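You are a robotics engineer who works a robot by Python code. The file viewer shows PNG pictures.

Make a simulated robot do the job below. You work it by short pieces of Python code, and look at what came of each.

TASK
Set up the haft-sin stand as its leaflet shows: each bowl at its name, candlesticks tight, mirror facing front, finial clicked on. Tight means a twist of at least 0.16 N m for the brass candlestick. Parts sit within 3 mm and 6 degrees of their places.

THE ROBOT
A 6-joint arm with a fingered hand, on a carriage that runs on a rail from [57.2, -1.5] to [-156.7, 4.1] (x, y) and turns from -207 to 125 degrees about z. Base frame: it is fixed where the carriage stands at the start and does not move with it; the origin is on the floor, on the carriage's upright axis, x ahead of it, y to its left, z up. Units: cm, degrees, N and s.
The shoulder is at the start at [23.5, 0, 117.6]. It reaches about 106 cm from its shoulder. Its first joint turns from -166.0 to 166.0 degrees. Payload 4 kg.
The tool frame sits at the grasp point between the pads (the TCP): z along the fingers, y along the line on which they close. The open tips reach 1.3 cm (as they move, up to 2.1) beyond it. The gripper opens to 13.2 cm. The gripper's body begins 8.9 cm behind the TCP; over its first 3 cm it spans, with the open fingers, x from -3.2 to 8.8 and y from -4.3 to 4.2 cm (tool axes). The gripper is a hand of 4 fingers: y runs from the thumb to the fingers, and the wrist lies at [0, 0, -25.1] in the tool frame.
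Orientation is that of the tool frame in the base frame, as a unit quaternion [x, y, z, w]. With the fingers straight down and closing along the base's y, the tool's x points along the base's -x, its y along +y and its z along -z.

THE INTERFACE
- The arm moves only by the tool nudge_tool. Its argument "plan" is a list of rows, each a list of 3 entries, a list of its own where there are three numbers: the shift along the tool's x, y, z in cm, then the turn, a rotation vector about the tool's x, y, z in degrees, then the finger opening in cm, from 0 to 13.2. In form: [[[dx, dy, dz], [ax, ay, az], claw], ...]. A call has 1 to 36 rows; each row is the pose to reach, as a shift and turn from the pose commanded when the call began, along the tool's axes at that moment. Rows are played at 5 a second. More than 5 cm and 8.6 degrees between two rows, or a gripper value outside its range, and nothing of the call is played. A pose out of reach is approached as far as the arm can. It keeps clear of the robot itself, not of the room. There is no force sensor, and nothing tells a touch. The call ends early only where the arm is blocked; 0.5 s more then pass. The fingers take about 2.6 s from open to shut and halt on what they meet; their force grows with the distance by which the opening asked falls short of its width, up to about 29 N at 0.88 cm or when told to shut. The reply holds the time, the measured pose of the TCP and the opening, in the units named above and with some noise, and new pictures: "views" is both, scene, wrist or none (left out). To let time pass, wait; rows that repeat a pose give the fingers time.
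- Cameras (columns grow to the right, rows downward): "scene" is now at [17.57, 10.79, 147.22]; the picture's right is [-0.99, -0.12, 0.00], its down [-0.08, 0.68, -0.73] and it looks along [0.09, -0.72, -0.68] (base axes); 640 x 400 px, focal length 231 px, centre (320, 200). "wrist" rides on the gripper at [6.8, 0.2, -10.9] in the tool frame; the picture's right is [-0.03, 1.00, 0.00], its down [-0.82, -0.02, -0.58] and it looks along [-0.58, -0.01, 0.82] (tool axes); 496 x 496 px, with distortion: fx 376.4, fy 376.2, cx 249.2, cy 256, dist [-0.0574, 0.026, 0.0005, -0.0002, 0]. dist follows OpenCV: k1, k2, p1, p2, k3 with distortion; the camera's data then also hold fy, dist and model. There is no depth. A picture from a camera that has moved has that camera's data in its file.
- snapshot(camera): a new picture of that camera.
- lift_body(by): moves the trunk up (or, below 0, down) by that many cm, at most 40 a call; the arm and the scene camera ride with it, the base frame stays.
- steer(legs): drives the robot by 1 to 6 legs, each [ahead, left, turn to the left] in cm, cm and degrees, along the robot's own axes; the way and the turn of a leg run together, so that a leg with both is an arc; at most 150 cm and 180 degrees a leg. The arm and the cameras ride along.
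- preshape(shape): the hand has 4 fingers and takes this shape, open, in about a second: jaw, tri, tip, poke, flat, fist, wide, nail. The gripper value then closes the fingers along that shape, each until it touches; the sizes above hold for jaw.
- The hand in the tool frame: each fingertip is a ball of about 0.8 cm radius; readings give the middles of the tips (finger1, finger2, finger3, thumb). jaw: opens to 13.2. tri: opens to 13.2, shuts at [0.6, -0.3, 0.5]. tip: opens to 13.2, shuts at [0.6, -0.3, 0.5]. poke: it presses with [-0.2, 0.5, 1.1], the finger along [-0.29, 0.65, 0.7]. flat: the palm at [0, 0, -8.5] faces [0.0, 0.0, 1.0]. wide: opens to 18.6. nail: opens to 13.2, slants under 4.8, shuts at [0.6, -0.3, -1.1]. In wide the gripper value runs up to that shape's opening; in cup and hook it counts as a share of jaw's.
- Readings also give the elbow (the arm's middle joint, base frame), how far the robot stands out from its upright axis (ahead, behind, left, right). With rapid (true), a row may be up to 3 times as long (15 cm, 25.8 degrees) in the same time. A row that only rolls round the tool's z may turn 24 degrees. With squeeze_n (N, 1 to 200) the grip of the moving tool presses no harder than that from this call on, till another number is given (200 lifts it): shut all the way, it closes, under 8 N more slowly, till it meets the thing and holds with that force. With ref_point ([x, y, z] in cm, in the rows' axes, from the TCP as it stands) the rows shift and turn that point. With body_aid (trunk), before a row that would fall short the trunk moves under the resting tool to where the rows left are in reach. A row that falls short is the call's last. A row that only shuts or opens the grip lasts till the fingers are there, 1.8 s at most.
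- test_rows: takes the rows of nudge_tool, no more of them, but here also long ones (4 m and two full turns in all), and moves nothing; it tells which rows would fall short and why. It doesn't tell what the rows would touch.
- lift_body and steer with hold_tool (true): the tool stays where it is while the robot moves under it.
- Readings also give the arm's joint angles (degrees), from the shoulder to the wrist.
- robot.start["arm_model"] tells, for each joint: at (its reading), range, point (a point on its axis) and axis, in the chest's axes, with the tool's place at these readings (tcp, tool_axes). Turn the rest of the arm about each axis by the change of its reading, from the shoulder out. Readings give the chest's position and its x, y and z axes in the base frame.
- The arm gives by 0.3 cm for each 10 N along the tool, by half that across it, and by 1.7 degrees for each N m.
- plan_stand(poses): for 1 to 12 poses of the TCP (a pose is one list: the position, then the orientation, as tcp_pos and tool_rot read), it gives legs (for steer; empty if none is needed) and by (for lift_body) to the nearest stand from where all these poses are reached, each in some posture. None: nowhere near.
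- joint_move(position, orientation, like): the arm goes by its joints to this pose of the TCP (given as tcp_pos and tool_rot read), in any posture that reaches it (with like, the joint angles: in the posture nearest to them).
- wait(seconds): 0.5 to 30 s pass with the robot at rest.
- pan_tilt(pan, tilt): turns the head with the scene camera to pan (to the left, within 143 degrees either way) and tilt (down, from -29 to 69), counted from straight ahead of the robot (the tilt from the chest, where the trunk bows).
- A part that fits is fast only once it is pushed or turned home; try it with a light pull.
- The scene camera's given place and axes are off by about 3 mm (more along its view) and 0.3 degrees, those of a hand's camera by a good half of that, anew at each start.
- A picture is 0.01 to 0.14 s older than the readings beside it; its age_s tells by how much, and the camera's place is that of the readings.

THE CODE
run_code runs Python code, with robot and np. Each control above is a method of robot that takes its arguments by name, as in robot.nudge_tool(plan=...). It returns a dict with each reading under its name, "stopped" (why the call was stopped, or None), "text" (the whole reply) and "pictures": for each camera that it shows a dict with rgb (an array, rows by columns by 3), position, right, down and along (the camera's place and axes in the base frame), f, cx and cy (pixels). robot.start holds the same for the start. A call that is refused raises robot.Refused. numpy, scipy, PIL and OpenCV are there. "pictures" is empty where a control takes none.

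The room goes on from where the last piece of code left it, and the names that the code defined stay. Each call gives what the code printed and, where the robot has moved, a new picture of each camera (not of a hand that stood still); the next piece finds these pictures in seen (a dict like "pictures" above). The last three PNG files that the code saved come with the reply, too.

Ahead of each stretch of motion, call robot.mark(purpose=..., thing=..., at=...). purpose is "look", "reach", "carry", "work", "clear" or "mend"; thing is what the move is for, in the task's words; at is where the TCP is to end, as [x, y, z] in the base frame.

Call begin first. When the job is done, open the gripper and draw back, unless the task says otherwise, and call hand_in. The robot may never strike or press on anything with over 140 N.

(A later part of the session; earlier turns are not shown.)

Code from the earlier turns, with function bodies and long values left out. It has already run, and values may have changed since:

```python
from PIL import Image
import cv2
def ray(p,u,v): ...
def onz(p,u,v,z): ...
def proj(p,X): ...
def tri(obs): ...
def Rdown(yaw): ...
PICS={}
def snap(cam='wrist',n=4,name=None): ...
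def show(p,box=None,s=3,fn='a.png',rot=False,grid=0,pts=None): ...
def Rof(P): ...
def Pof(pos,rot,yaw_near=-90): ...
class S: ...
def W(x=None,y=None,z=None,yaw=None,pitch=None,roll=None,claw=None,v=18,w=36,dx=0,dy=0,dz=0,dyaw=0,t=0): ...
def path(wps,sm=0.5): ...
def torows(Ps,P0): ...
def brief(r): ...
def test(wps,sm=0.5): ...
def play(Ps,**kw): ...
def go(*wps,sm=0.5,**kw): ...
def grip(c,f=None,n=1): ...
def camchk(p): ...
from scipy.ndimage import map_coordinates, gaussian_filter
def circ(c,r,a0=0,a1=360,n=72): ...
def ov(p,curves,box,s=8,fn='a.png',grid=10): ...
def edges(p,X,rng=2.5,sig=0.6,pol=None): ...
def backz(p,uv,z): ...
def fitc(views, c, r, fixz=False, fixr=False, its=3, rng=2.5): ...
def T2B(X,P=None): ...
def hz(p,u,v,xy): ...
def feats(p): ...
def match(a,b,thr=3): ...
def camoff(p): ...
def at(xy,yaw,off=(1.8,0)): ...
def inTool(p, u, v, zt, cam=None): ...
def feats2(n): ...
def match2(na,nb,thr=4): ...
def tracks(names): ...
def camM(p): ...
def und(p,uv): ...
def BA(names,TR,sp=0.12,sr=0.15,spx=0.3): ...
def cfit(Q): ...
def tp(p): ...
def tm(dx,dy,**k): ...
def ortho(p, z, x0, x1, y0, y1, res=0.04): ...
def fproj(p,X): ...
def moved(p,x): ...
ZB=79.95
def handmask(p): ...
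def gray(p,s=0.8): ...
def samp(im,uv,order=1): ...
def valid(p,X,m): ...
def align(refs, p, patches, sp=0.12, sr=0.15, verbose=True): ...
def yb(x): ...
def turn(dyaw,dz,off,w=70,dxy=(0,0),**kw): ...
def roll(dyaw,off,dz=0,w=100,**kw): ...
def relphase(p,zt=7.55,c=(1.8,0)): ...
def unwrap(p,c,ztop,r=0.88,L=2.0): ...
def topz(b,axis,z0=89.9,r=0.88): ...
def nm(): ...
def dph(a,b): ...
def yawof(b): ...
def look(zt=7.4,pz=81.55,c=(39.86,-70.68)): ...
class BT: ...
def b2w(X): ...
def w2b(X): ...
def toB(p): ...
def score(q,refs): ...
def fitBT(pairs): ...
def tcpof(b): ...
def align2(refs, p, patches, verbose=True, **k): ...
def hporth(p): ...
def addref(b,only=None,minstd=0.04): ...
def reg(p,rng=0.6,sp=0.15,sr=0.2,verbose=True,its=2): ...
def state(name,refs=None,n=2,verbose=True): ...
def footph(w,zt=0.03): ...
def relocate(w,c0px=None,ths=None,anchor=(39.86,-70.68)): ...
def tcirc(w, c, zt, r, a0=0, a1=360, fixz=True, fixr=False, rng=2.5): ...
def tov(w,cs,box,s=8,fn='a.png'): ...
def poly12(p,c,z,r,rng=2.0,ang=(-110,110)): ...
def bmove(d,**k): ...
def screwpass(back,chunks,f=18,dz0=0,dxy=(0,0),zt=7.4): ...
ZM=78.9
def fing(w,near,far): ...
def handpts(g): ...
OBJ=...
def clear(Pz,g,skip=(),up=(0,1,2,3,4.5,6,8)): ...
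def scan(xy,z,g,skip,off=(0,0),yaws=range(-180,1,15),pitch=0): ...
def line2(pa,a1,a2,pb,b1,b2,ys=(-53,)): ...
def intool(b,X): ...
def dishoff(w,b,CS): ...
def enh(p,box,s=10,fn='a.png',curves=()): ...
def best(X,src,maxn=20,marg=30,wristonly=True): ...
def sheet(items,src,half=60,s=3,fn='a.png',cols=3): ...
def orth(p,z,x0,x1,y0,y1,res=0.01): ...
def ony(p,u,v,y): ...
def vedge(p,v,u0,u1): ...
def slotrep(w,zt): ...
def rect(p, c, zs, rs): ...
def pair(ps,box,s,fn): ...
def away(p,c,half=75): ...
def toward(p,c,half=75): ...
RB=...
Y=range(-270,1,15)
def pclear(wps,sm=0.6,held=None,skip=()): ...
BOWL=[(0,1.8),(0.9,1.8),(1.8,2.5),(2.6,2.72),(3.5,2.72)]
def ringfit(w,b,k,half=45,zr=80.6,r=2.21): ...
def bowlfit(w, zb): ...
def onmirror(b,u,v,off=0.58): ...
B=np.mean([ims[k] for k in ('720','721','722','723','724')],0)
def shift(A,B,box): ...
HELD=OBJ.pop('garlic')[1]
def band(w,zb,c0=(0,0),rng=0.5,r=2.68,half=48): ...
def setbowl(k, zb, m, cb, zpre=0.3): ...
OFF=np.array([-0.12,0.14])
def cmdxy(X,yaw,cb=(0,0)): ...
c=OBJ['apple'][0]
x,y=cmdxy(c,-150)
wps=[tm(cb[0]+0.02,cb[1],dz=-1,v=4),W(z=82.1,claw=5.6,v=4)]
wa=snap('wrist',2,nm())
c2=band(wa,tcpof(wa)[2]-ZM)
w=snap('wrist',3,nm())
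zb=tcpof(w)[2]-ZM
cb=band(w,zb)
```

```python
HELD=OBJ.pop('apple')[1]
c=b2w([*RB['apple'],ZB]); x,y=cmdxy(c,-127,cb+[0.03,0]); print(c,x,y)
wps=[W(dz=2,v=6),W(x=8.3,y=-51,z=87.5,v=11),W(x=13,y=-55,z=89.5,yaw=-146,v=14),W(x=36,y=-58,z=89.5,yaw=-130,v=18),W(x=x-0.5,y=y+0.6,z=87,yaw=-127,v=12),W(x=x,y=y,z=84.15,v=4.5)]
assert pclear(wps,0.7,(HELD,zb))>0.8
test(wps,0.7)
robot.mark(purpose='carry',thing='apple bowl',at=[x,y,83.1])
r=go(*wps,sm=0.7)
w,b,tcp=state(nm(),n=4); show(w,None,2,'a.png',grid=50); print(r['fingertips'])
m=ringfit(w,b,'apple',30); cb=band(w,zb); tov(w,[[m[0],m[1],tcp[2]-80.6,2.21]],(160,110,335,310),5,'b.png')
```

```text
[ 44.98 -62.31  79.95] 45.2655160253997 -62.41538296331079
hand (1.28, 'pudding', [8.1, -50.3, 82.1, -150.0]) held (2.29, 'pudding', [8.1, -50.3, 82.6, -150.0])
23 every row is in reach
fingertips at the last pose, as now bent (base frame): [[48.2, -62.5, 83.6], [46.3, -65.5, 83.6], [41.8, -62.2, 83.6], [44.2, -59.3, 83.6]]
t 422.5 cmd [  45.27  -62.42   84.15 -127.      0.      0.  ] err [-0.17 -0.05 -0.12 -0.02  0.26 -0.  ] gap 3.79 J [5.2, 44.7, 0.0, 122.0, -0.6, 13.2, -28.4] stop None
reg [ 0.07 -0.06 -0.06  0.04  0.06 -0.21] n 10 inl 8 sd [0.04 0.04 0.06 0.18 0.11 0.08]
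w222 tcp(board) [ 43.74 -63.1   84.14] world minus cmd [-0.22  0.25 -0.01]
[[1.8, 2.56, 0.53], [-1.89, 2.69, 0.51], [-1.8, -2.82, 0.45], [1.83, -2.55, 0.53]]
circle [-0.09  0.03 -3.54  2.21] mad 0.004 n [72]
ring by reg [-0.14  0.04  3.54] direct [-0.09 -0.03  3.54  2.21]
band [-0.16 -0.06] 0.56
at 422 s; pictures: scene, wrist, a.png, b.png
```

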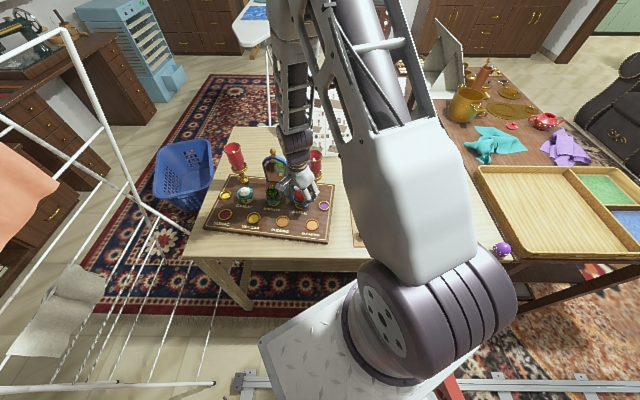

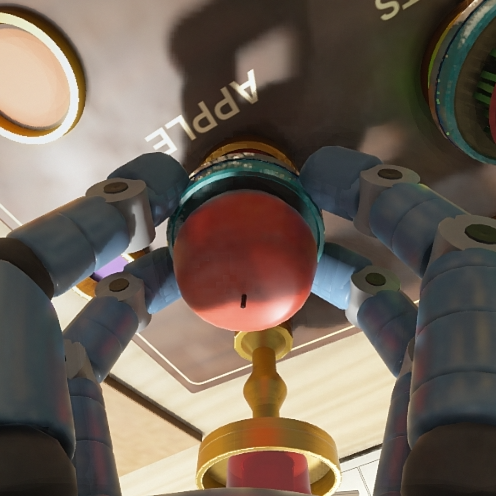

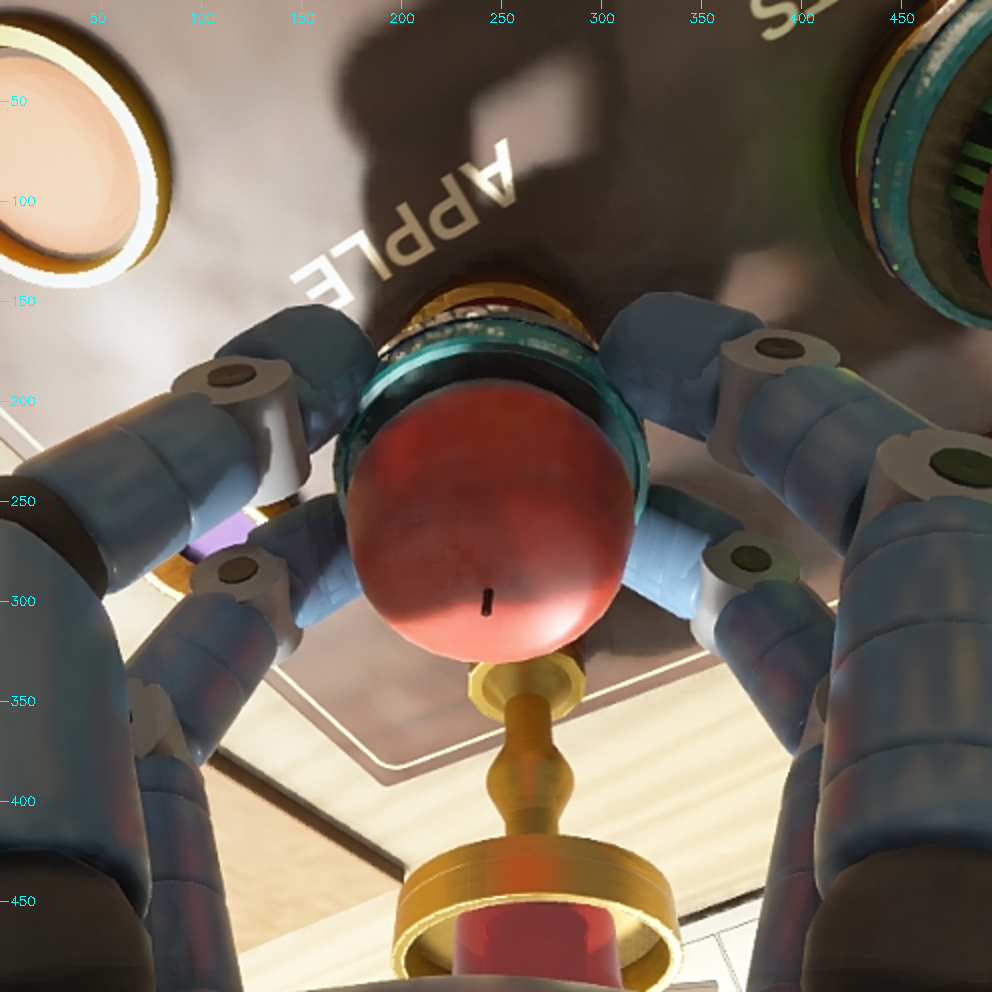

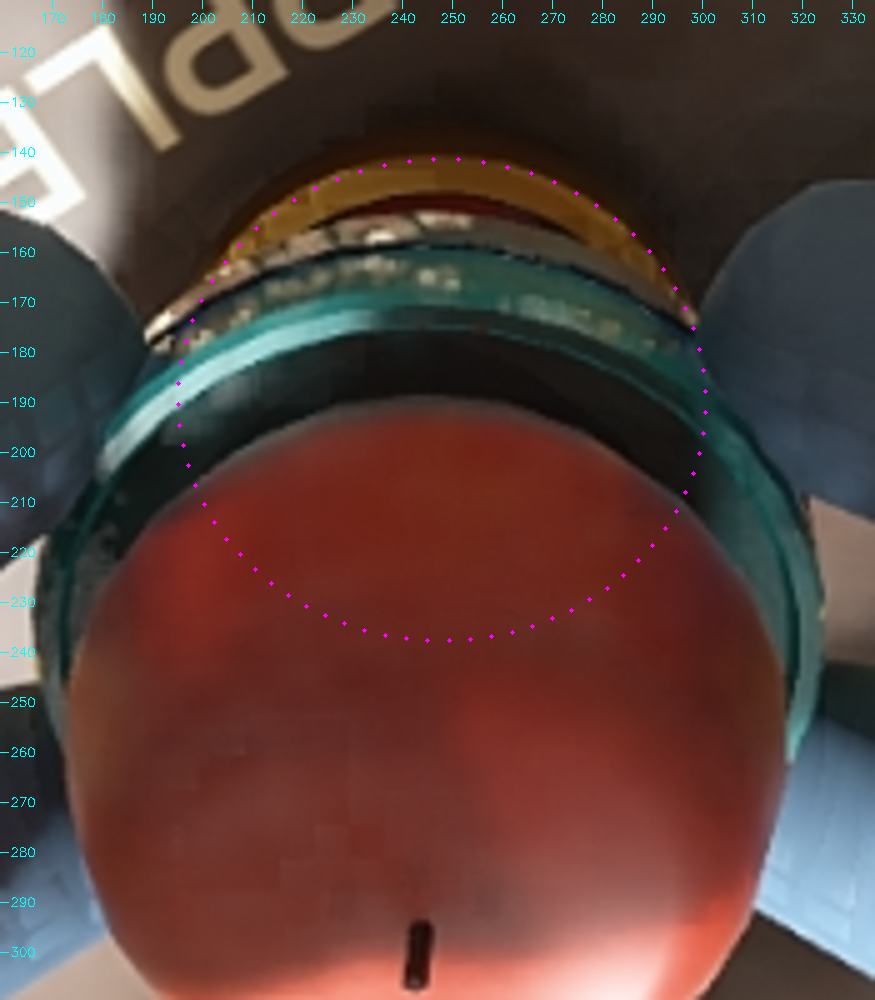

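```python
def down(k,zb,d):
    r=go(tm(d[0],d[1],dz=-0.15,v=1.2),W(z=ZB+zb-0.1,v=1.5),sm=0.3)
    w,b,tcp=state(nm(),n=3); m=ringfit(w,b,k,20); cb_=band(w,zb,(0,0),0.35); print('foot z',tcp[2]-zb,r['fingertips']); return w,b
w,b=down('apple',zb,(0.02,0.03)); show(w,(160,110,335,310),5,'b.png',grid=10)
print([(t[1],t[2],t[3]) for t in best([23.95,-50.3,82],PICS,30,25)])
print([(t[1],t[2],t[3]) for t in best([-17.2,-43.8,81],PICS,30,15)])
```

```text
t 424.2 cmd [  45.3   -62.42   83.01 -127.      0.      0.  ] err [-0.1   0.03 -0.04 -0.02  0.2  -0.15] gap 3.79 J [5.2, 46.2, 0.0, 121.4, -0.6, 12.2, -28.4] stop None
reg [ 0.13 -0.05 -0.02  0.01  0.05 -0.23] n 12 inl 10 sd [0.03 0.04 0.06 0.18 0.09 0.08]
w223 tcp(board) [ 43.83 -63.22  83.09] world minus cmd [-0.18  0.12  0.07]
circle [-0.11 -0.11 -2.49  2.21] mad 0.019 n [49]
ring by reg [-0.09 -0.1   2.49] direct [-0.11  0.11  2.49  2.21]
band [-0.17 -0.07] 0.45
foot z 79.92412952780096 [[1.8, 2.56, 0.53], [-1.89, 2.69, 0.51], [-1.8, -2.82, 0.45], [1.83, -2.55, 0.53]]
[('w107', [458, 384], [16, -25, 18]), ('w20', [89, 397], [20, -22, 18]), ('w103', [143, 416], [20, -23, 18]), ('w27', [247, 426], [19, -24, 18]), ('w170', [28, 323], [22, -19, 22]), ('w13', [181, 412], [20, -24, 19]), ('w169', [29, 320], [22, -19, 22]), ('w168', [36, 309], [22, -19, 23]), ('w167', [47, 295], [22, -19, 25]), ('w187', [43, 319], [23, -19, 24]), ('w166', [47, 286], [21, -19, 26]), ('w186', [54, 303], [23, -19, 26]), ('w185', [80, 262], [23, -19, 32]), ('w193', [103, 444], [37, -22, 21]), ('w194', [102, 445], [37, -22, 21]), ('w202', [104, 412], [35, -22, 24]), ('w203', [106, 403], [35, -22, 25]), ('w204', [106, 402], [35, -22, 25]), ('w206', [104, 406], [35, -22, 25]), ('w201', [105, 407], [35, -22, 25]), ('w205', [107, 398], [35, -22, 25]), ('w192',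 [108, 428], [37, -22, 23]), ('w200', [106, 402], [35, -22, 25]), ('w191', [110, 421], [36, -22, 24]), ('w199', [109, 395], [35, -22, 26]), ('w198', [115, 380], [35, -22, 28]), ('w175', [81, 460], [48, -23, 24]), ('w174', [88, 444], [48, -23, 26]), ('w182', [86, 466], [50, -23, 24]), ('w181', [91, 447], [50, -23, 26])]
[('w162', [50, 437], [38, -22, 21]), ('w166', [99, 481], [63, -26, 27]), ('w185', [115, 448], [64, -26, 33])]
at 424 s; pictures: scene, wrist, b.png
```

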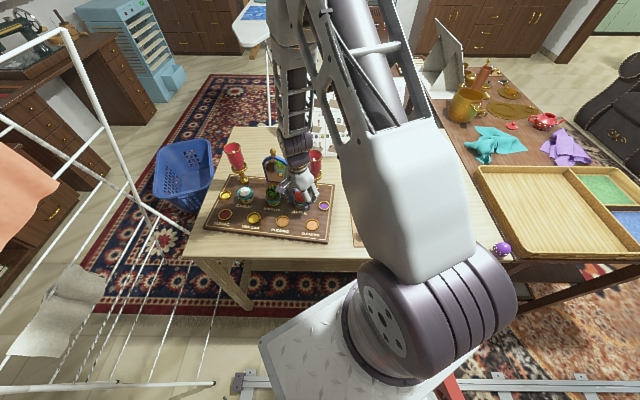

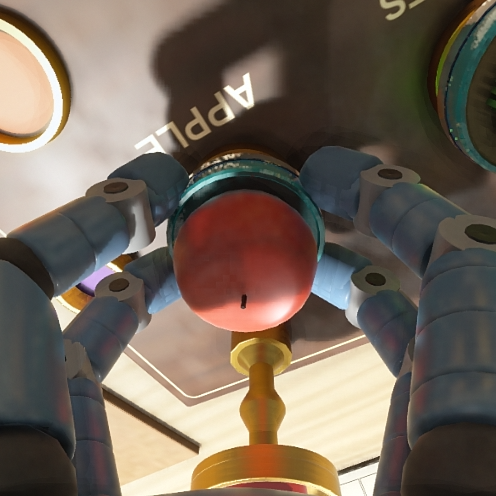

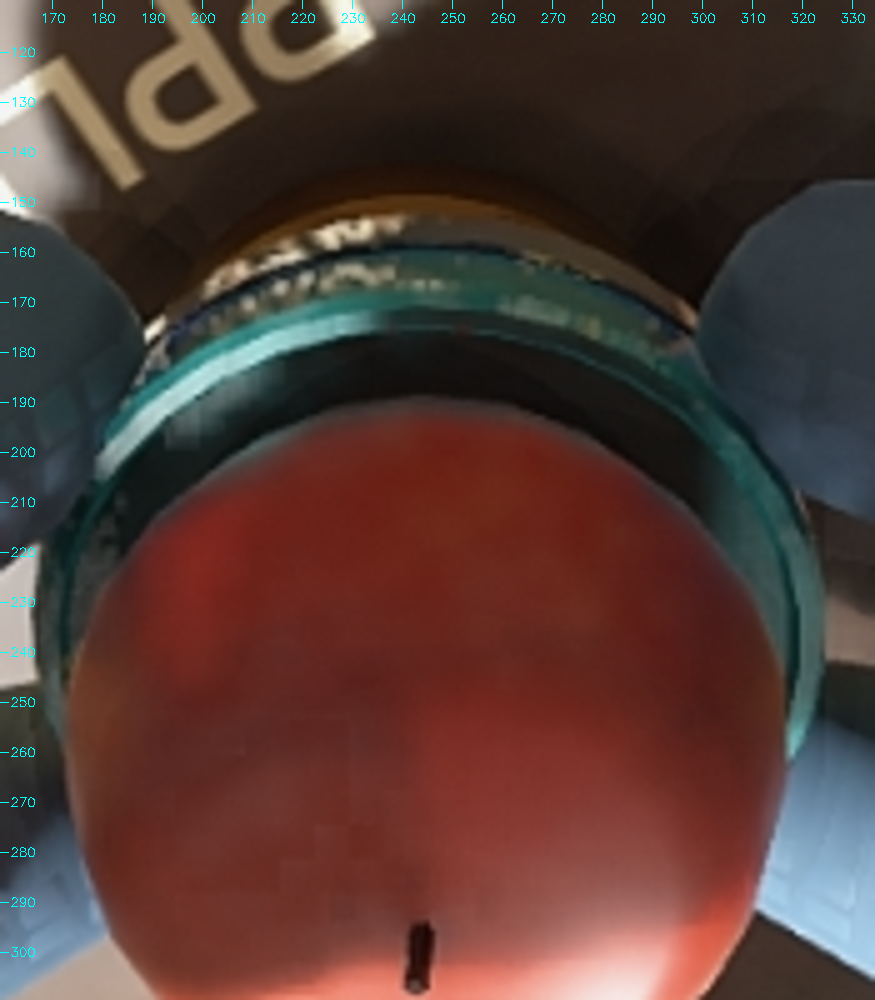

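```python
OBJ['apple']=(b2w([*RB['apple'],ZB]),HELD)
sheet([t for t in best([23.95,-50.3,81.5],PICS,30,25) if t[1] in ('w107','w20','w103','w27','w13','w185')],PICS,half=45,s=4,fn='a.png')
sheet(best([-17.2,-43.8,81],PICS,30,10),PICS,half=35,s=5,fn='b.png')
s=snap('scene',6); show(s,(485,232,525,265),18,'c.png',grid=5)
for k in ('eggY','eggP'):
    print(k,'pick'); scan(OBJ[k][0],81.9,4.2,(k,),yaws=Y)
    print(k,'place'); scan(b2w([*RB[k],0]),83.2,4.2,(k,),yaws=Y)
```

```text
eggY pick
-270 (0.91, 'pudding'); -255 (0.39, 'pudding'); -240 (0.35, 'pudding'); -225 (0.83, 'pudding'); -210 (1.66, 'pudding'); -195 (2.49, 'pudding'); -180 (3.27, 'pudding'); -165 (2.42, 'pudding'); -150 (1.57, 'pudding'); -135 (0.77, 'pudding'); -120 (0.33, 'pudding'); -105 (0.42, 'pudding'); -90 (0.91, 'pudding'); -75 (0.39, 'pudding'); -60 (0.35, 'pudding'); -45 (0.83, 'pudding'); -30 (1.66, 'pudding'); -15 (2.49, 'pudding'); 0 (3.27, 'pudding'); 
eggY place
-270 (0.53, 'CS2'); -255 (0.23, 'CS2'); -240 (-0.21, 'CS2'); -225 (0.16, 'CS2'); -210 (0.01, 'CS2'); -195 (-0.17, 'CS2'); -180 (0.43, 'CS2'); -165 (1.15, 'CS2'); -150 (1.05, 'garlic'); -135 (0.5, 'garlic'); -120 (0.39, 'garlic'); -105 (0.76, 'garlic'); -90 (0.68, 'garlic'); -75 (0.23, 'CS2'); -60 (-0.21, 'CS2'); -45 (0.16, 'CS2'); -30 (0.01, 'CS2'); -15 (-0.17, 'CS2'); 0 (0.43, 'CS2'); 
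eggP pick
-270 (8.09, 'sumac'); -255 (8.12, 'sumac'); -240 (8.55, 'sumac'); -225 (9.31, 'sumac'); -210 (10.02, 'sumac'); -195 (10.02, 'sumac'); -180 (10.03, 'sumac'); -165 (9.27, 'sumac'); -150 (8.52, 'sumac'); -135 (8.11, 'sumac'); -120 (8.1, 'sumac'); -105 (8.51, 'sumac'); -90 (8.09, 'sumac'); -75 (8.12, 'sumac'); -60 (8.55, 'sumac'); -45 (9.31, 'sumac'); -30 (10.29, 'sumac'); -15 (11.08, 'sumac'); 0 (10.24, 'sumac'); 
eggP place
-270 (-0.99, 'CS1'); -255 (-0.99, 'CS1'); -240 (-0.99, 'CS1'); -225 (-0.99, 'CS1'); -210 (0.38, 'CS1'); -195 (0.18, 'CS1'); -180 (-0.3, 'CS1'); -165 (0.03, 'CS1'); -150 (-0.06, 'CS1'); -135 (-0.28, 'CS1'); -120 (0.15, 'apple'); -105 (0.54, 'apple'); -90 (0.49, 'apple'); -75 (0.16, 'apple'); -60 (0.4, 'apple'); -45 (0.98, 'apple'); -30 (0.95, 'CS1'); -15 (0.18, 'CS1'); 0 (-0.3, 'CS1');
at 424 s; pictures: a.png, b.png, c.png
```

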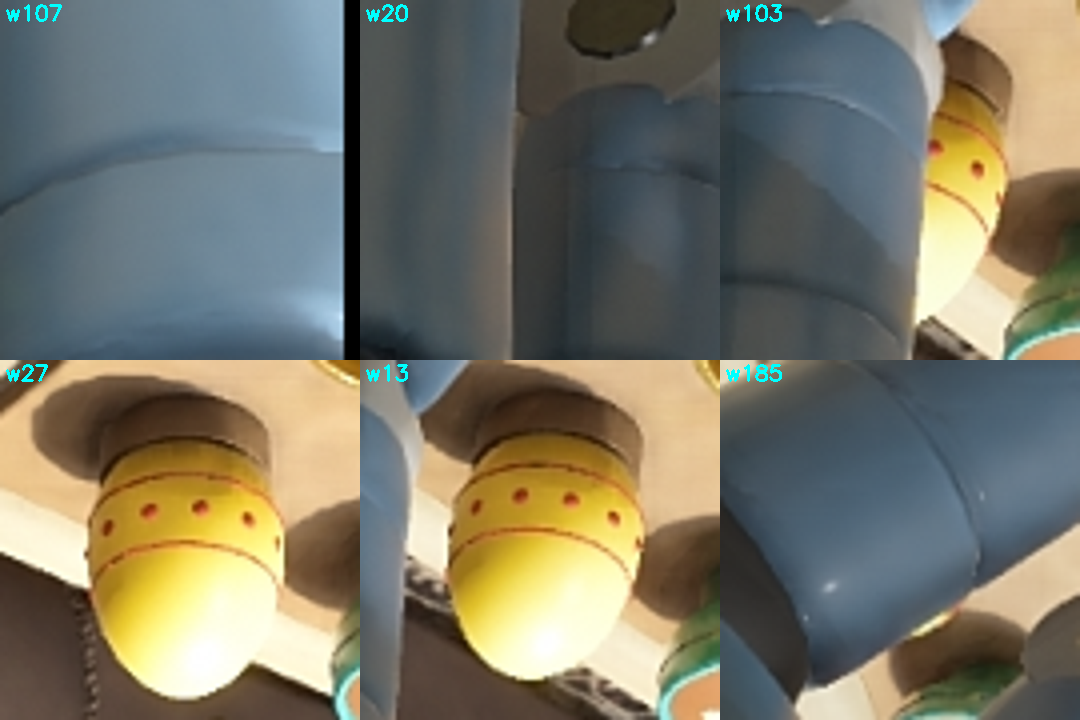

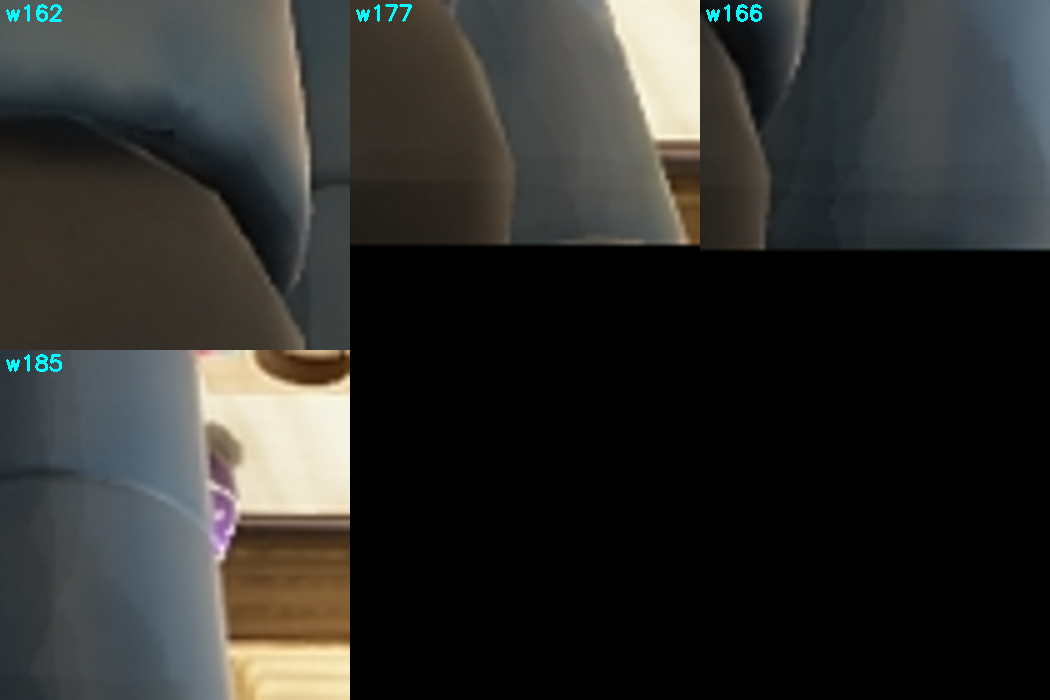

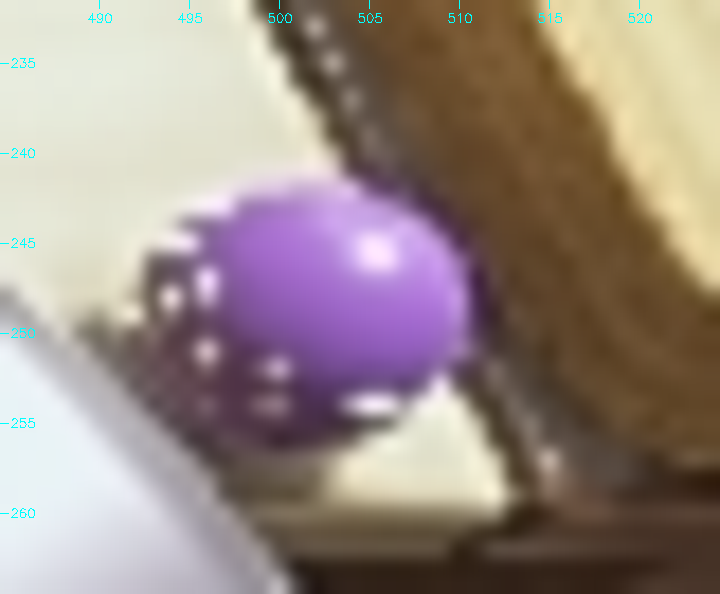

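```python
zs=np.arange(ZM+7,ZM-1.5,-0.01); rs=np.arange(-3,3,0.01); T_=[]
for k in ('w27','w13'):
    o=rect(PICS[k],OBJ['eggY'][0],zs,rs).copy()
    for z in np.arange(0,7,1): Y_=int((7-z)/0.01); cv2.line(o,(0,Y_),(600,Y_),(0,255,255),1); cv2.putText(o,'%.1f'%z,(2,Y_-3),0,0.5,(255,0,0),1)
    for r_ in (-2,-1,0,1,2): X_=int((r_+3)/0.01); cv2.line(o,(X_,0),(X_,850),(0,255,255),1)
    T_.append(o)
Image.fromarray(np.hstack(T_)).save('a.png')
print('eggP scene',onz(s,501.3,248.8,81.0),'eggY scene')
s0=dict(s); s0['rgb']=B.astype(np.uint8); show(s0,(352,218,380,245),20,'b.png',grid=5)
sheet([t for t in best([-8,-50,79.5],PICS,30,15) if t[1] in ('w219','w220','w221','w177','w162','w198')],PICS,half=40,s=4,fn='c.png')
```

```text
eggP scene [-16.18 -43.9   81.  ] eggY scene
at 424 s; pictures: a.png, b.png, c.png
```

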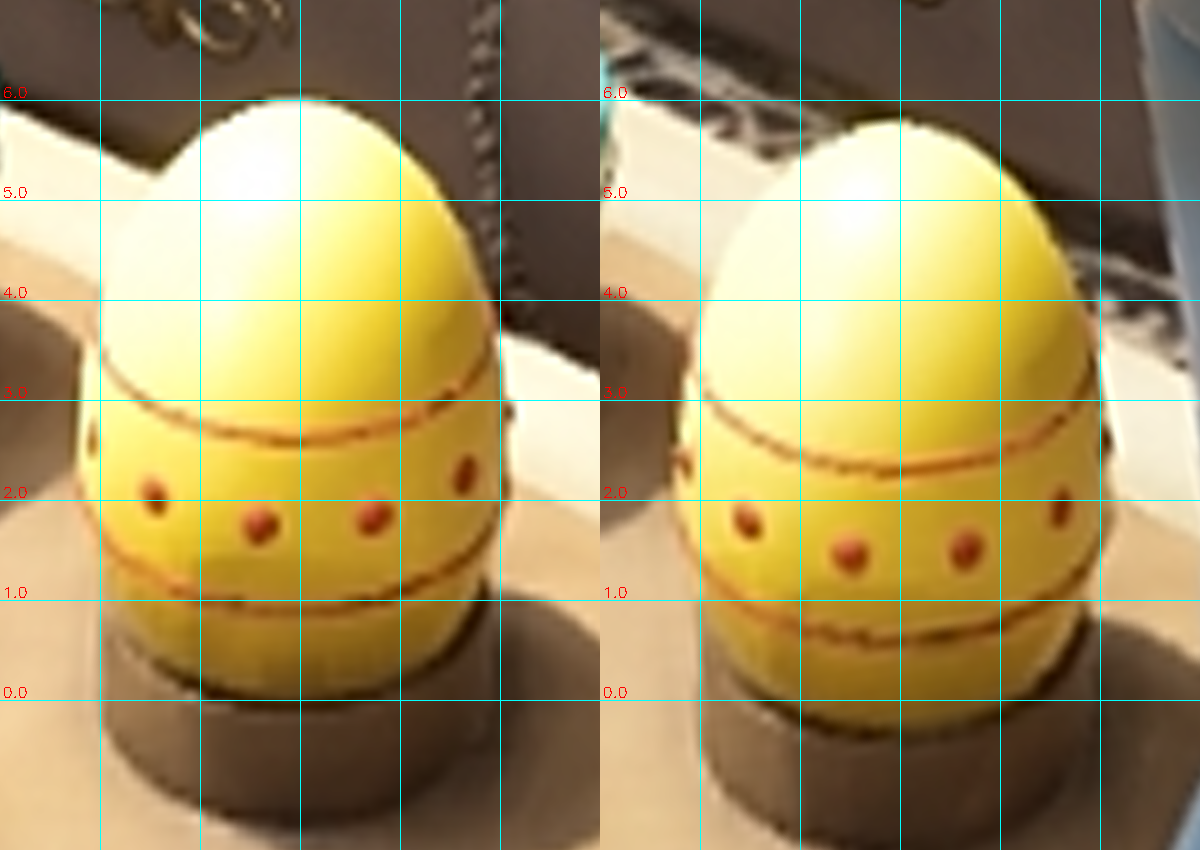

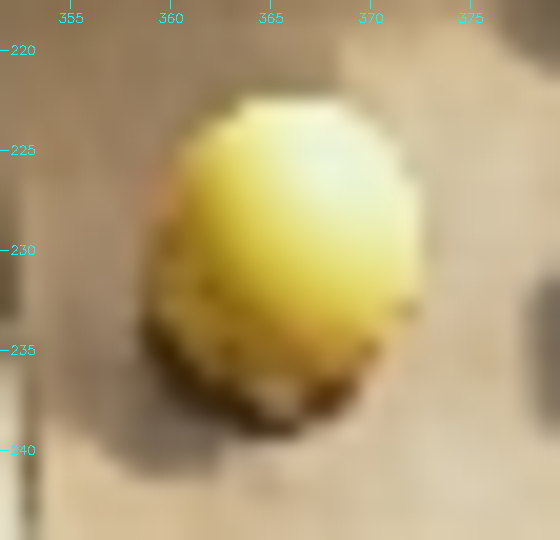

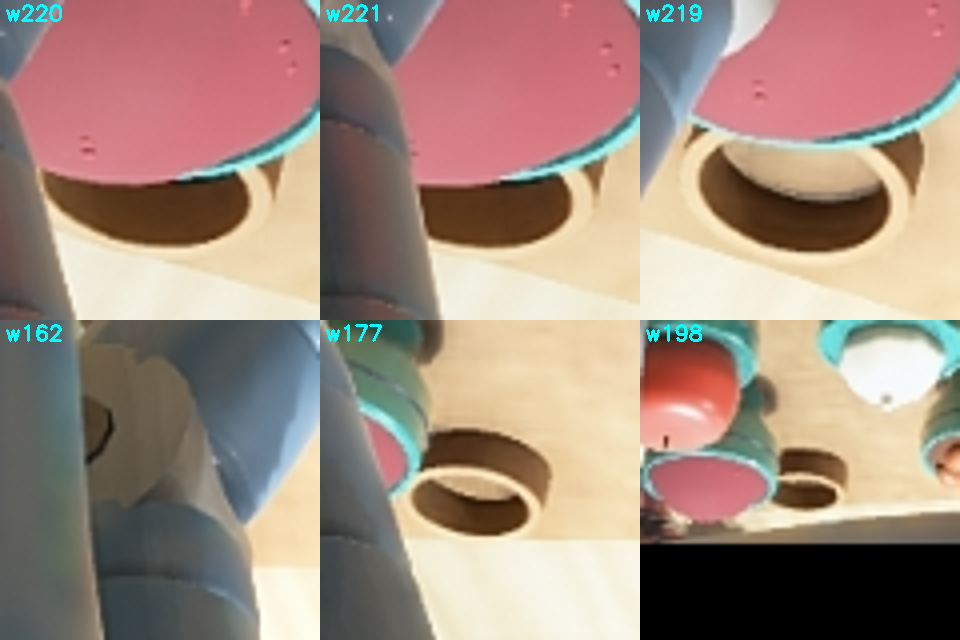

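```python
EGG=[(0,1.5),(1.0,1.65),(2.0,2.1),(2.7,2.16),(3.7,2.05),(4.7,1.55),(5.7,0.4)]
OBJ['eggY']=(OBJ['eggY'][0],[(0,1.93),(1.2,1.93)]+EGG[2:])
c=OBJ['eggY'][0]; x,y=cmdxy(c,-160)
wps=[W(z=88,v=10),W(x=42,y=-59.5,z=89.8,yaw=-133,v=14),W(x=x+2,y=y-1.2,z=88.5,yaw=-158,claw=4.6,v=18),W(x=x,y=y,z=86.8,yaw=-160,v=8),W(z=85.3,v=5)]
test([W(claw=5.8)]+wps+[W(z=81.8)],0.6); print(robot.start['arm_model'])
```

```text
22 would fall short: row 18, 19 (row 18: joint 3 at its end (1 is at the shoulder); short by 1.4 cm and 1.0 degrees; another posture of the arm reaches the last pose; with body_aid the robot looks for a place from which the rows are in reach)
fingertips at the last pose, as now bent (base frame): [[26.5, -52.2, 81.2], [23.2, -53.6, 81.2], [21.3, -48.4, 81.2], [24.8, -47.4, 81.2]]
{'at': [23.98, 37.02, 0.0, 94.05, -0.01, 48.93, -113.98], 'range': [[-164.0, 164.0], [-84.0, 118.0], [0.0, 0.0], [2.0, 147.0], [-164.0, 164.0], [-115.0, 115.0], [-172.0, 172.0]], 'point': [[0.0, 0.0, -16.25], [0.0, 0.0, 0.0], [7.0, -3.11, 10.16], [26.24, -11.67, 31.44], [36.94, -16.43, 26.56], [54.55, -24.26, 9.76], [54.55, -24.26, 2.76]], 'axis': [[0.0, 0.0, -1.0], [0.4064, 0.9137, 0.0], [0.0, 0.0, 0.0], [0.4064, 0.9137, 0.0], [0.6888, -0.3064, -0.657], [0.4063, 0.9137, -0.0001], [0.0, -0.0001, -1.0]], 'slides': [False, False, False, False, False, False, False], 'tcp': [54.55, -24.27, -15.37], 'tool_axes': [[-1.0, -0.0001, 0.0], [-0.0001, 1.0, -0.0001], [0.0, -0.0001, -1.0]]}
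at 424 s; pictures: scene, wrist
```

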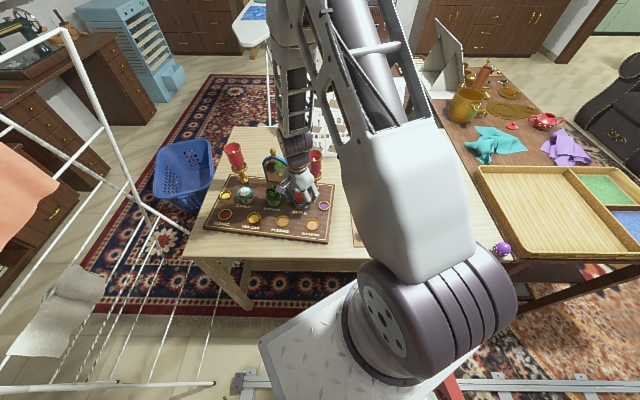

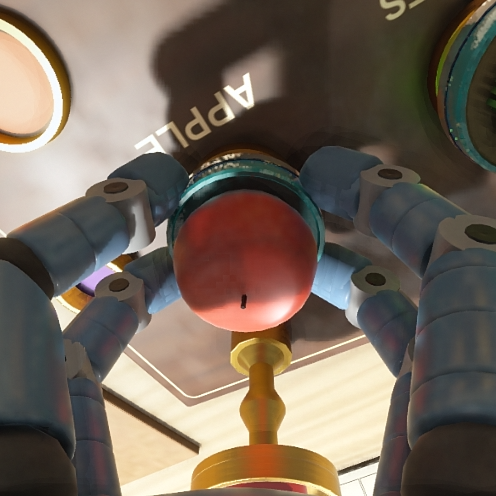

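```python
def pose7(P): return [*map(float,P[:3]),*map(float,Rof(P).as_quat())]
ps=[[x,y,88.5,-160,0,0],[x,y,81.9,-160,0,0],[15.8,-50.2,88,-180,0,0],[-17,-43.8,81.3,-160,0,0],[*b2w([*RB['eggY'],0])[:2],83,-158,0,0],[*b2w([*RB['sumac'],0])[:2],83,-98,0,0]]
r_=robot.plan_stand(poses=[pose7(np.array(p,float)) for p in ps]); print(r_['text'])
print({k:v for k,v in S.last.items() if k not in('pictures','text')}); print(S.last['text'])
```

```text
legs: [[2.97, 4.95, 0.0]]
by: 0.0
{'stopped': None, 'clock': 424.2, 'tcp_pos': [45.2, -62.39, 82.97], 'tool_rot': [0.895, 0.446, -0.001, 0.002], 'finger_gap': 3.79, 'shape': 'tri', 'fingertips': [[1.8, 2.56, 0.53], [-1.89, 2.69, 0.51], [-1.8, -2.82, 0.45], [1.83, -2.55, 0.53]], 'joint angles': [5.2, 46.2, 0.0, 121.4, -0.6, 12.2, -28.4], 'elbow': [40.4, -51.32, 144.02], "joints allow a turn about the tool's z of": [200.0, -140.0], 'trunk travel left (down, up)': [-49.1, 13.7], 'robot x, y, heading': [15.34, -0.66, -60.8], 'stands out': [75.8, 110.6, 62.5, 174.5], 'chest position': [26.76, -21.03, 117.64], 'chest axes': [[0.487, -0.8734, 0.0], [0.8734, 0.487, 0.0], [0.0, 0.0, 1.0]], 'head pan, tilt': [-30.0, 52.1]}
clock: 424.2
tcp_pos: [45.2, -62.39, 82.97]
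tool_rot: [0.895, 0.446, -0.001, 0.002]
finger_gap: 3.79
shape: tri
fingertips: [[1.8, 2.56, 0.53], [-1.89, 2.69, 0.51], [-1.8, -2.82, 0.45], [1.83, -2.55, 0.53]]
joint angles: [5.2, 46.2, 0.0, 121.4, -0.6, 12.2, -28.4]
elbow: [40.4, -51.32, 144.02]
joints allow a turn about the tool's z of: [200.0, -140.0]
trunk travel left (down, up): [-49.1, 13.7]
robot x, y, heading: [15.34, -0.66, -60.8]
stands out: [75.8, 110.6, 62.5, 174.5]
chest position: [26.76, -21.03, 117.64]
chest axes: [[0.487, -0.8734, 0.0], [0.8734, 0.487, 0.0], [0.0, 0.0, 1.0]]
head pan, tilt: [-30.0, 52.1]
at 424 s; pictures: scene, wrist
```

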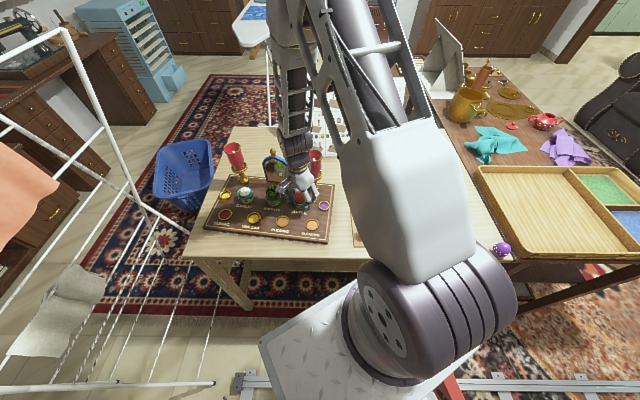

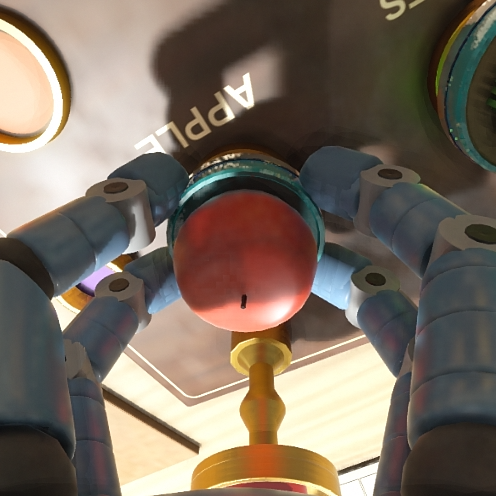

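```python
robot.mark(purpose='clear',thing='apple bowl',at=[45.3,-62.4,92.0])
r=go(W(dz=0.08,claw=6.2,t=0.7),sm=0.1); z0=r['chest position'][2]
r=robot.lift_body(by=9); print(r['text']); S.last=r; S.P[2]+=r['chest position'][2]-z0; print(S.P)
wps=[W(x=42,y=-59.5,z=91.5,yaw=-133,v=14),W(x=x+2,y=y-1.2,z=88.5,yaw=-158,claw=4.6,v=18),W(x=x,y=y,z=86.8,yaw=-160,v=8),W(z=85.3,v=5)]
pclear(wps,0.6); test(wps+[W(z=81.8)],0.6)
```

```text
t 426.6 cmd [  45.3   -62.42   83.09 -127.      0.      0.  ] err [-0.15  0.08  0.09 -0.02  0.2  -0.15] gap 6.14 J [5.2, 46.0, 0.0, 121.5, -0.7, 12.4, -28.3] stop None
clock: 428.2
tcp_pos: [45.25, -62.44, 92.0]
tool_rot: [0.895, 0.446, -0.002, 0.001]
finger_gap: 6.16
shape: tri
fingertips: [[1.83, 3.8, 0.52], [-1.79, 3.94, 0.46], [-1.77, -3.81, 0.51], [1.92, -3.89, 0.51]]
joint angles: [4.4, 50.4, 0.0, 107.6, -0.4, 22.0, -27.8]
elbow: [37.77, -46.45, 150.32]
trunk travel left (down, up): [-58.1, 4.7]
robot x, y, heading: [15.35, -0.66, -60.8]
stands out: [76.3, 110.6, 62.5, 174.5]
chest position: [23.1, -14.25, 126.56]
chest axes: [[0.4869, -0.8734, 0.0003], [0.8734, 0.4869, -0.0001], [-0.0001, 0.0003, 1.0]]
head pan, tilt: [-30.0, 52.1]
[  45.3   -62.42   92.01 -127.      0.      0.  ]
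hand (1.28, 'eggY', [24.1, -50.4, 85.3, -160.0]) held (9, None, None)
14 every row is in reach
fingertips at the last pose, as now bent (base frame): [[26.9, -53.4, 81.3], [23.6, -54.7, 81.3], [20.9, -47.4, 81.3], [24.4, -46.1, 81.3]]
at 428 s; pictures: scene, wrist
```

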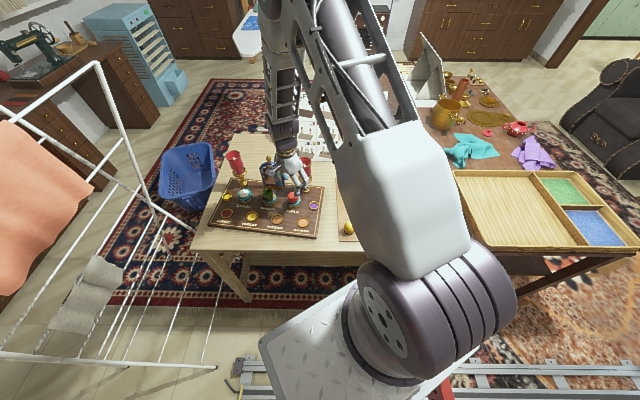

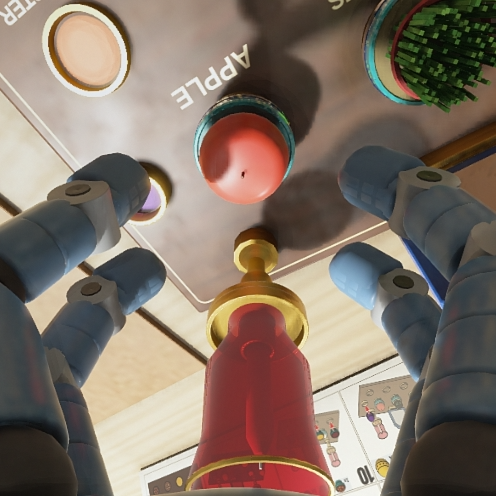

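```python
w,b,tcp=state(nm(),n=2)
robot.mark(purpose='reach',thing='yellow egg',at=[x,y,82.0])
r=go(*wps,sm=0.6)
w=snap('wrist',3,nm()); show(w,None,2,'a.png',grid=50); print(tcpof(w)); show(w,(170,110,330,270),6,'b.png',grid=10)
```

```text
reg [ 0.22 -0.22 -0.28 -0.07  0.29 -0.52] n 14 inl 12 sd [0.06 0.06 0.06 0.16 0.15 0.09]
w224 tcp(board) [ 43.99 -63.37  91.76] world minus cmd [-0.03 -0.05 -0.25]
t 431.1 cmd [  24.07  -50.44   85.3  -160.      0.      0.  ] err [-0.08 -0.03 -0.13  0.04 -0.11 -0.02] gap 4.47 J [27.8, 54.0, 0.0, 132.8, -1.4, -6.8, -17.3] stop None
[ 24.04 -50.2   85.37]
at 431 s; pictures: scene, wrist, a.png, b.png
```

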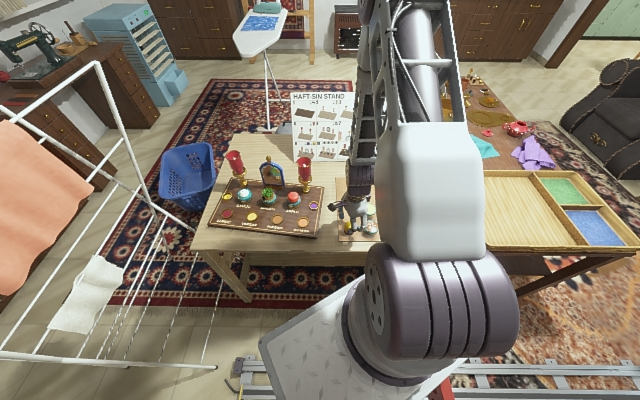

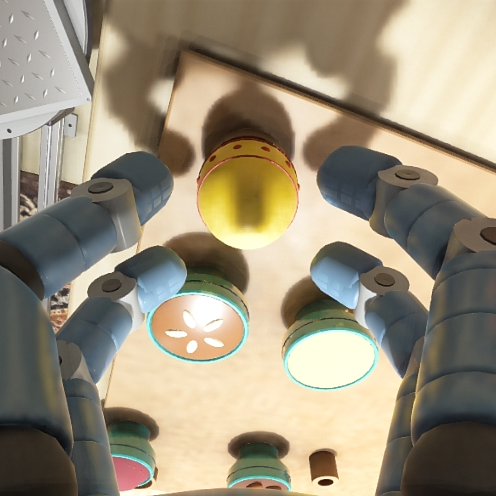

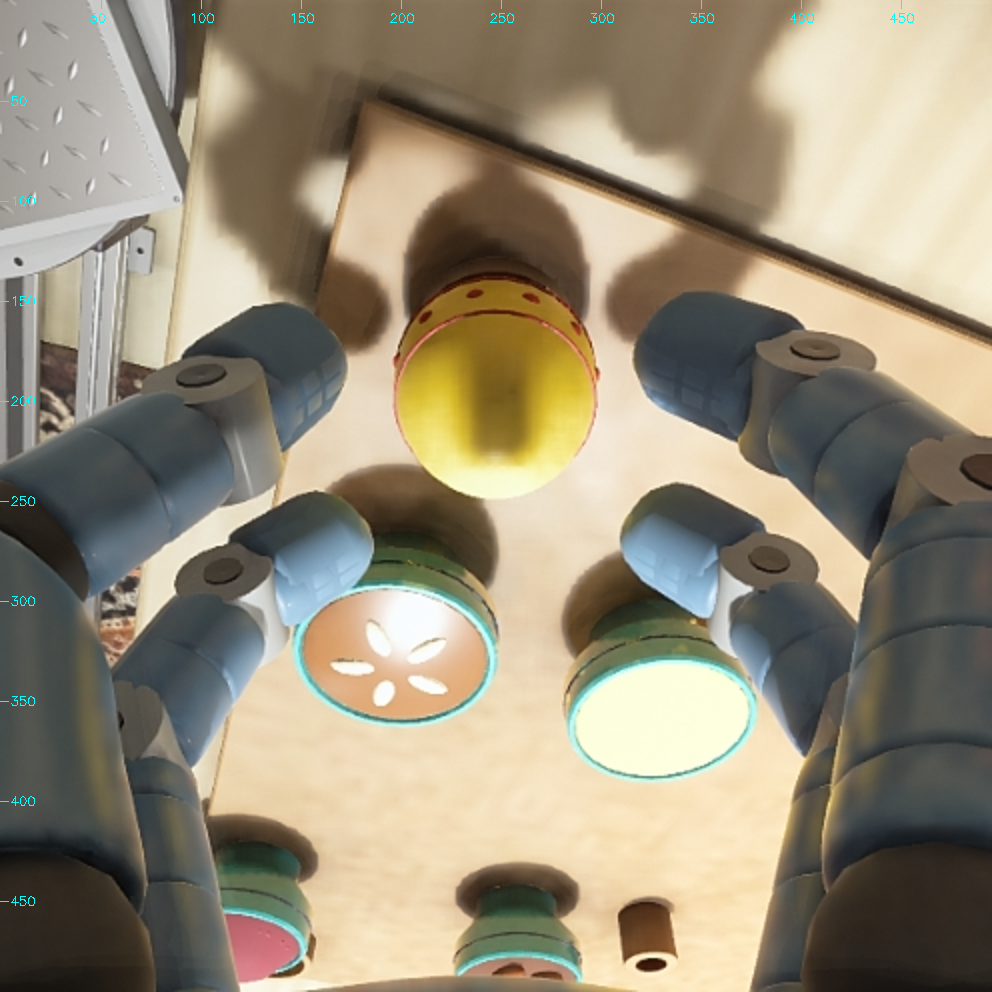

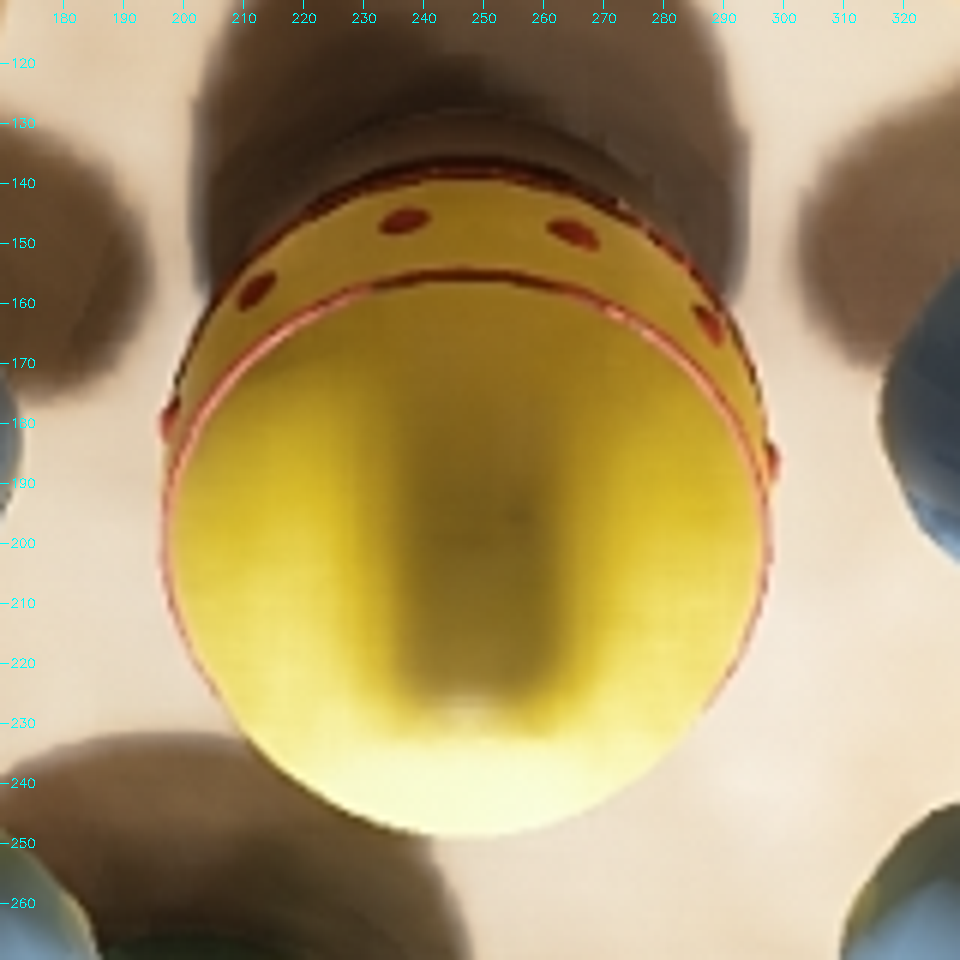

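```python
def eggband(w,zb,c0=(0,0),kind='Y',h=3.65,rng=0.5,half=110):
    im=w['rgb'].astype(float)+6
    g=np.log(im[...,0]/im[...,1]) if kind=='Y' else np.log(im[...,1])
    q=tp(w); an=np.radians(np.linspace(-half,half,61))
    def smp(x,y,rr):
        uv=fproj(q,np.c_[x+rr*np.cos(an),-(y+rr*np.sin(an)),np.full(len(an),-(zb-h))]); return map_coordinates(g,[uv[:,1],uv[:,0]],order=1)
    def sc(x,y,r): m_=smp(x,y,r); return np.minimum(m_-smp(x,y,r-0.09),m_-smp(x,y,r+0.09)).mean()
    G=[(sc(c0[0]+i*0.05,c0[1]+j*0.05,2.03),c0[0]+i*0.05,c0[1]+j*0.05,2.03) for i in range(-int(rng/0.05),int(rng/0.05)+1) for j in range(-int(rng/0.05),int(rng/0.05)+1)]; s_,*c=max(G)
    G=[(sc(c[0]+i*0.015,c[1]+j*0.015,r),c[0]+i*0.015,c[1]+j*0.015,r) for i in range(-5,6) for j in range(-4,5) for r in np.arange(1.95,2.13,0.015)]; s_,*c=max(G)
    print('eggband',np.round(c,2),round(s_,2)); return np.array(c)
zb=85.25-ZM; e=eggband(w,zb); print('holder',inTool(w,247,128,zb-1.2))
tov(w,[[e[0],e[1],zb-3.65,e[2]],[e[0],e[1],zb-2.0,2.1],[e[0],e[1],zb-1.2,1.93]],(170,110,330,270),6,'b.png')
for k in ('pudding','vinegar'):
    c=OBJ[k][0]; d_=fitc([away(w,c,100)],[c[0],c[1],82.27],2.66,fixz=True,fixr=True,rng=4)
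```

```text
eggband [-0.16 -0.02  2.01] 0.2
holder [2.13 0.03 5.15]
circle [ 15.91 -50.1   82.27   2.66] mad 0.021 n [61]
circle [ 15.79 -57.94  82.27   2.66] mad 0.032 n [53]
at 431 s; pictures: b.png
```

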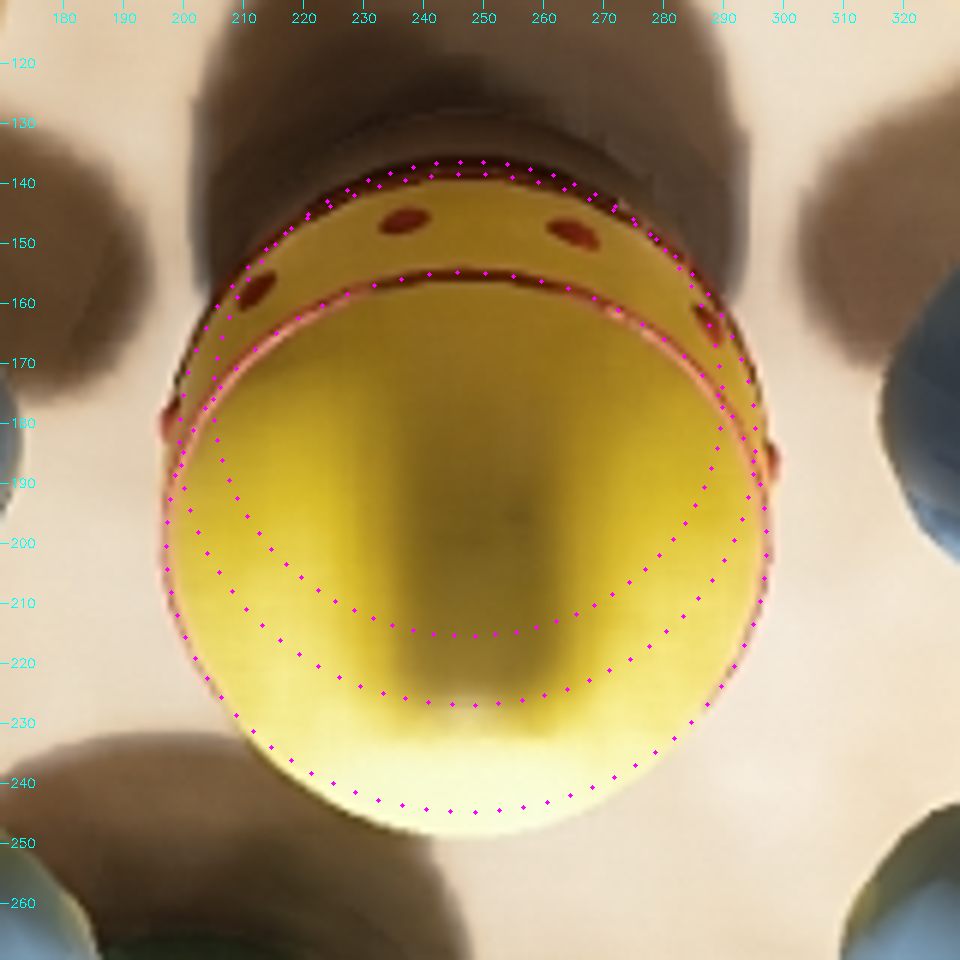

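```python
OBJ['pudding']=(np.array([15.85,-50.15,ZM]),BOWL); OBJ['vinegar']=(np.array([15.65,-58.05,ZM]),BOWL)
r=go(tm(-0.14,-0.02,dz=-1,v=4),W(z=82.05,claw=4.2,v=4),sm=0.4)
wa=snap('wrist',2,nm()); c2=eggband(wa,tcpof(wa)[2]-ZM)
assert np.linalg.norm(c2[:2])<0.25
r=grip(0,5,n=5)
w=snap('wrist',3,nm()); print(tcpof(w)); pair([wa,w],(150,130,350,330),3,'b.png'); zb=tcpof(w)[2]-ZM; ce=eggband(w,zb)
```

```text
t 432.8 cmd [  23.93  -50.47   82.05 -160.      0.      0.  ] err [-0.07  0.02  0.08  0.04 -0.11 -0.02] gap 4.09 J [28.1, 58.9, 0.0, 130.5, -1.0, -9.5, -18.1] stop None
eggband [-0.02  0.08  2.02] 0.36
t 434.9 cmd [  23.93  -50.47   82.05 -160.      0.      0.  ] err [-0.04  0.03  0.13  0.04 -0.23 -0.04] gap 1.95 J [28.1, 58.8, 0.0, 130.5, -1.2, -9.4, -17.9] stop None
tips [[1.87, 2.13, 0.6], [-1.81, 2.0, 0.51], [-1.78, -1.81, 0.5], [1.87, -1.77, 0.6]]
[ 23.76 -50.29  82.14]
eggband [-0.05  0.06  2.04] 0.34
at 435 s; pictures: scene, wrist, b.png
```

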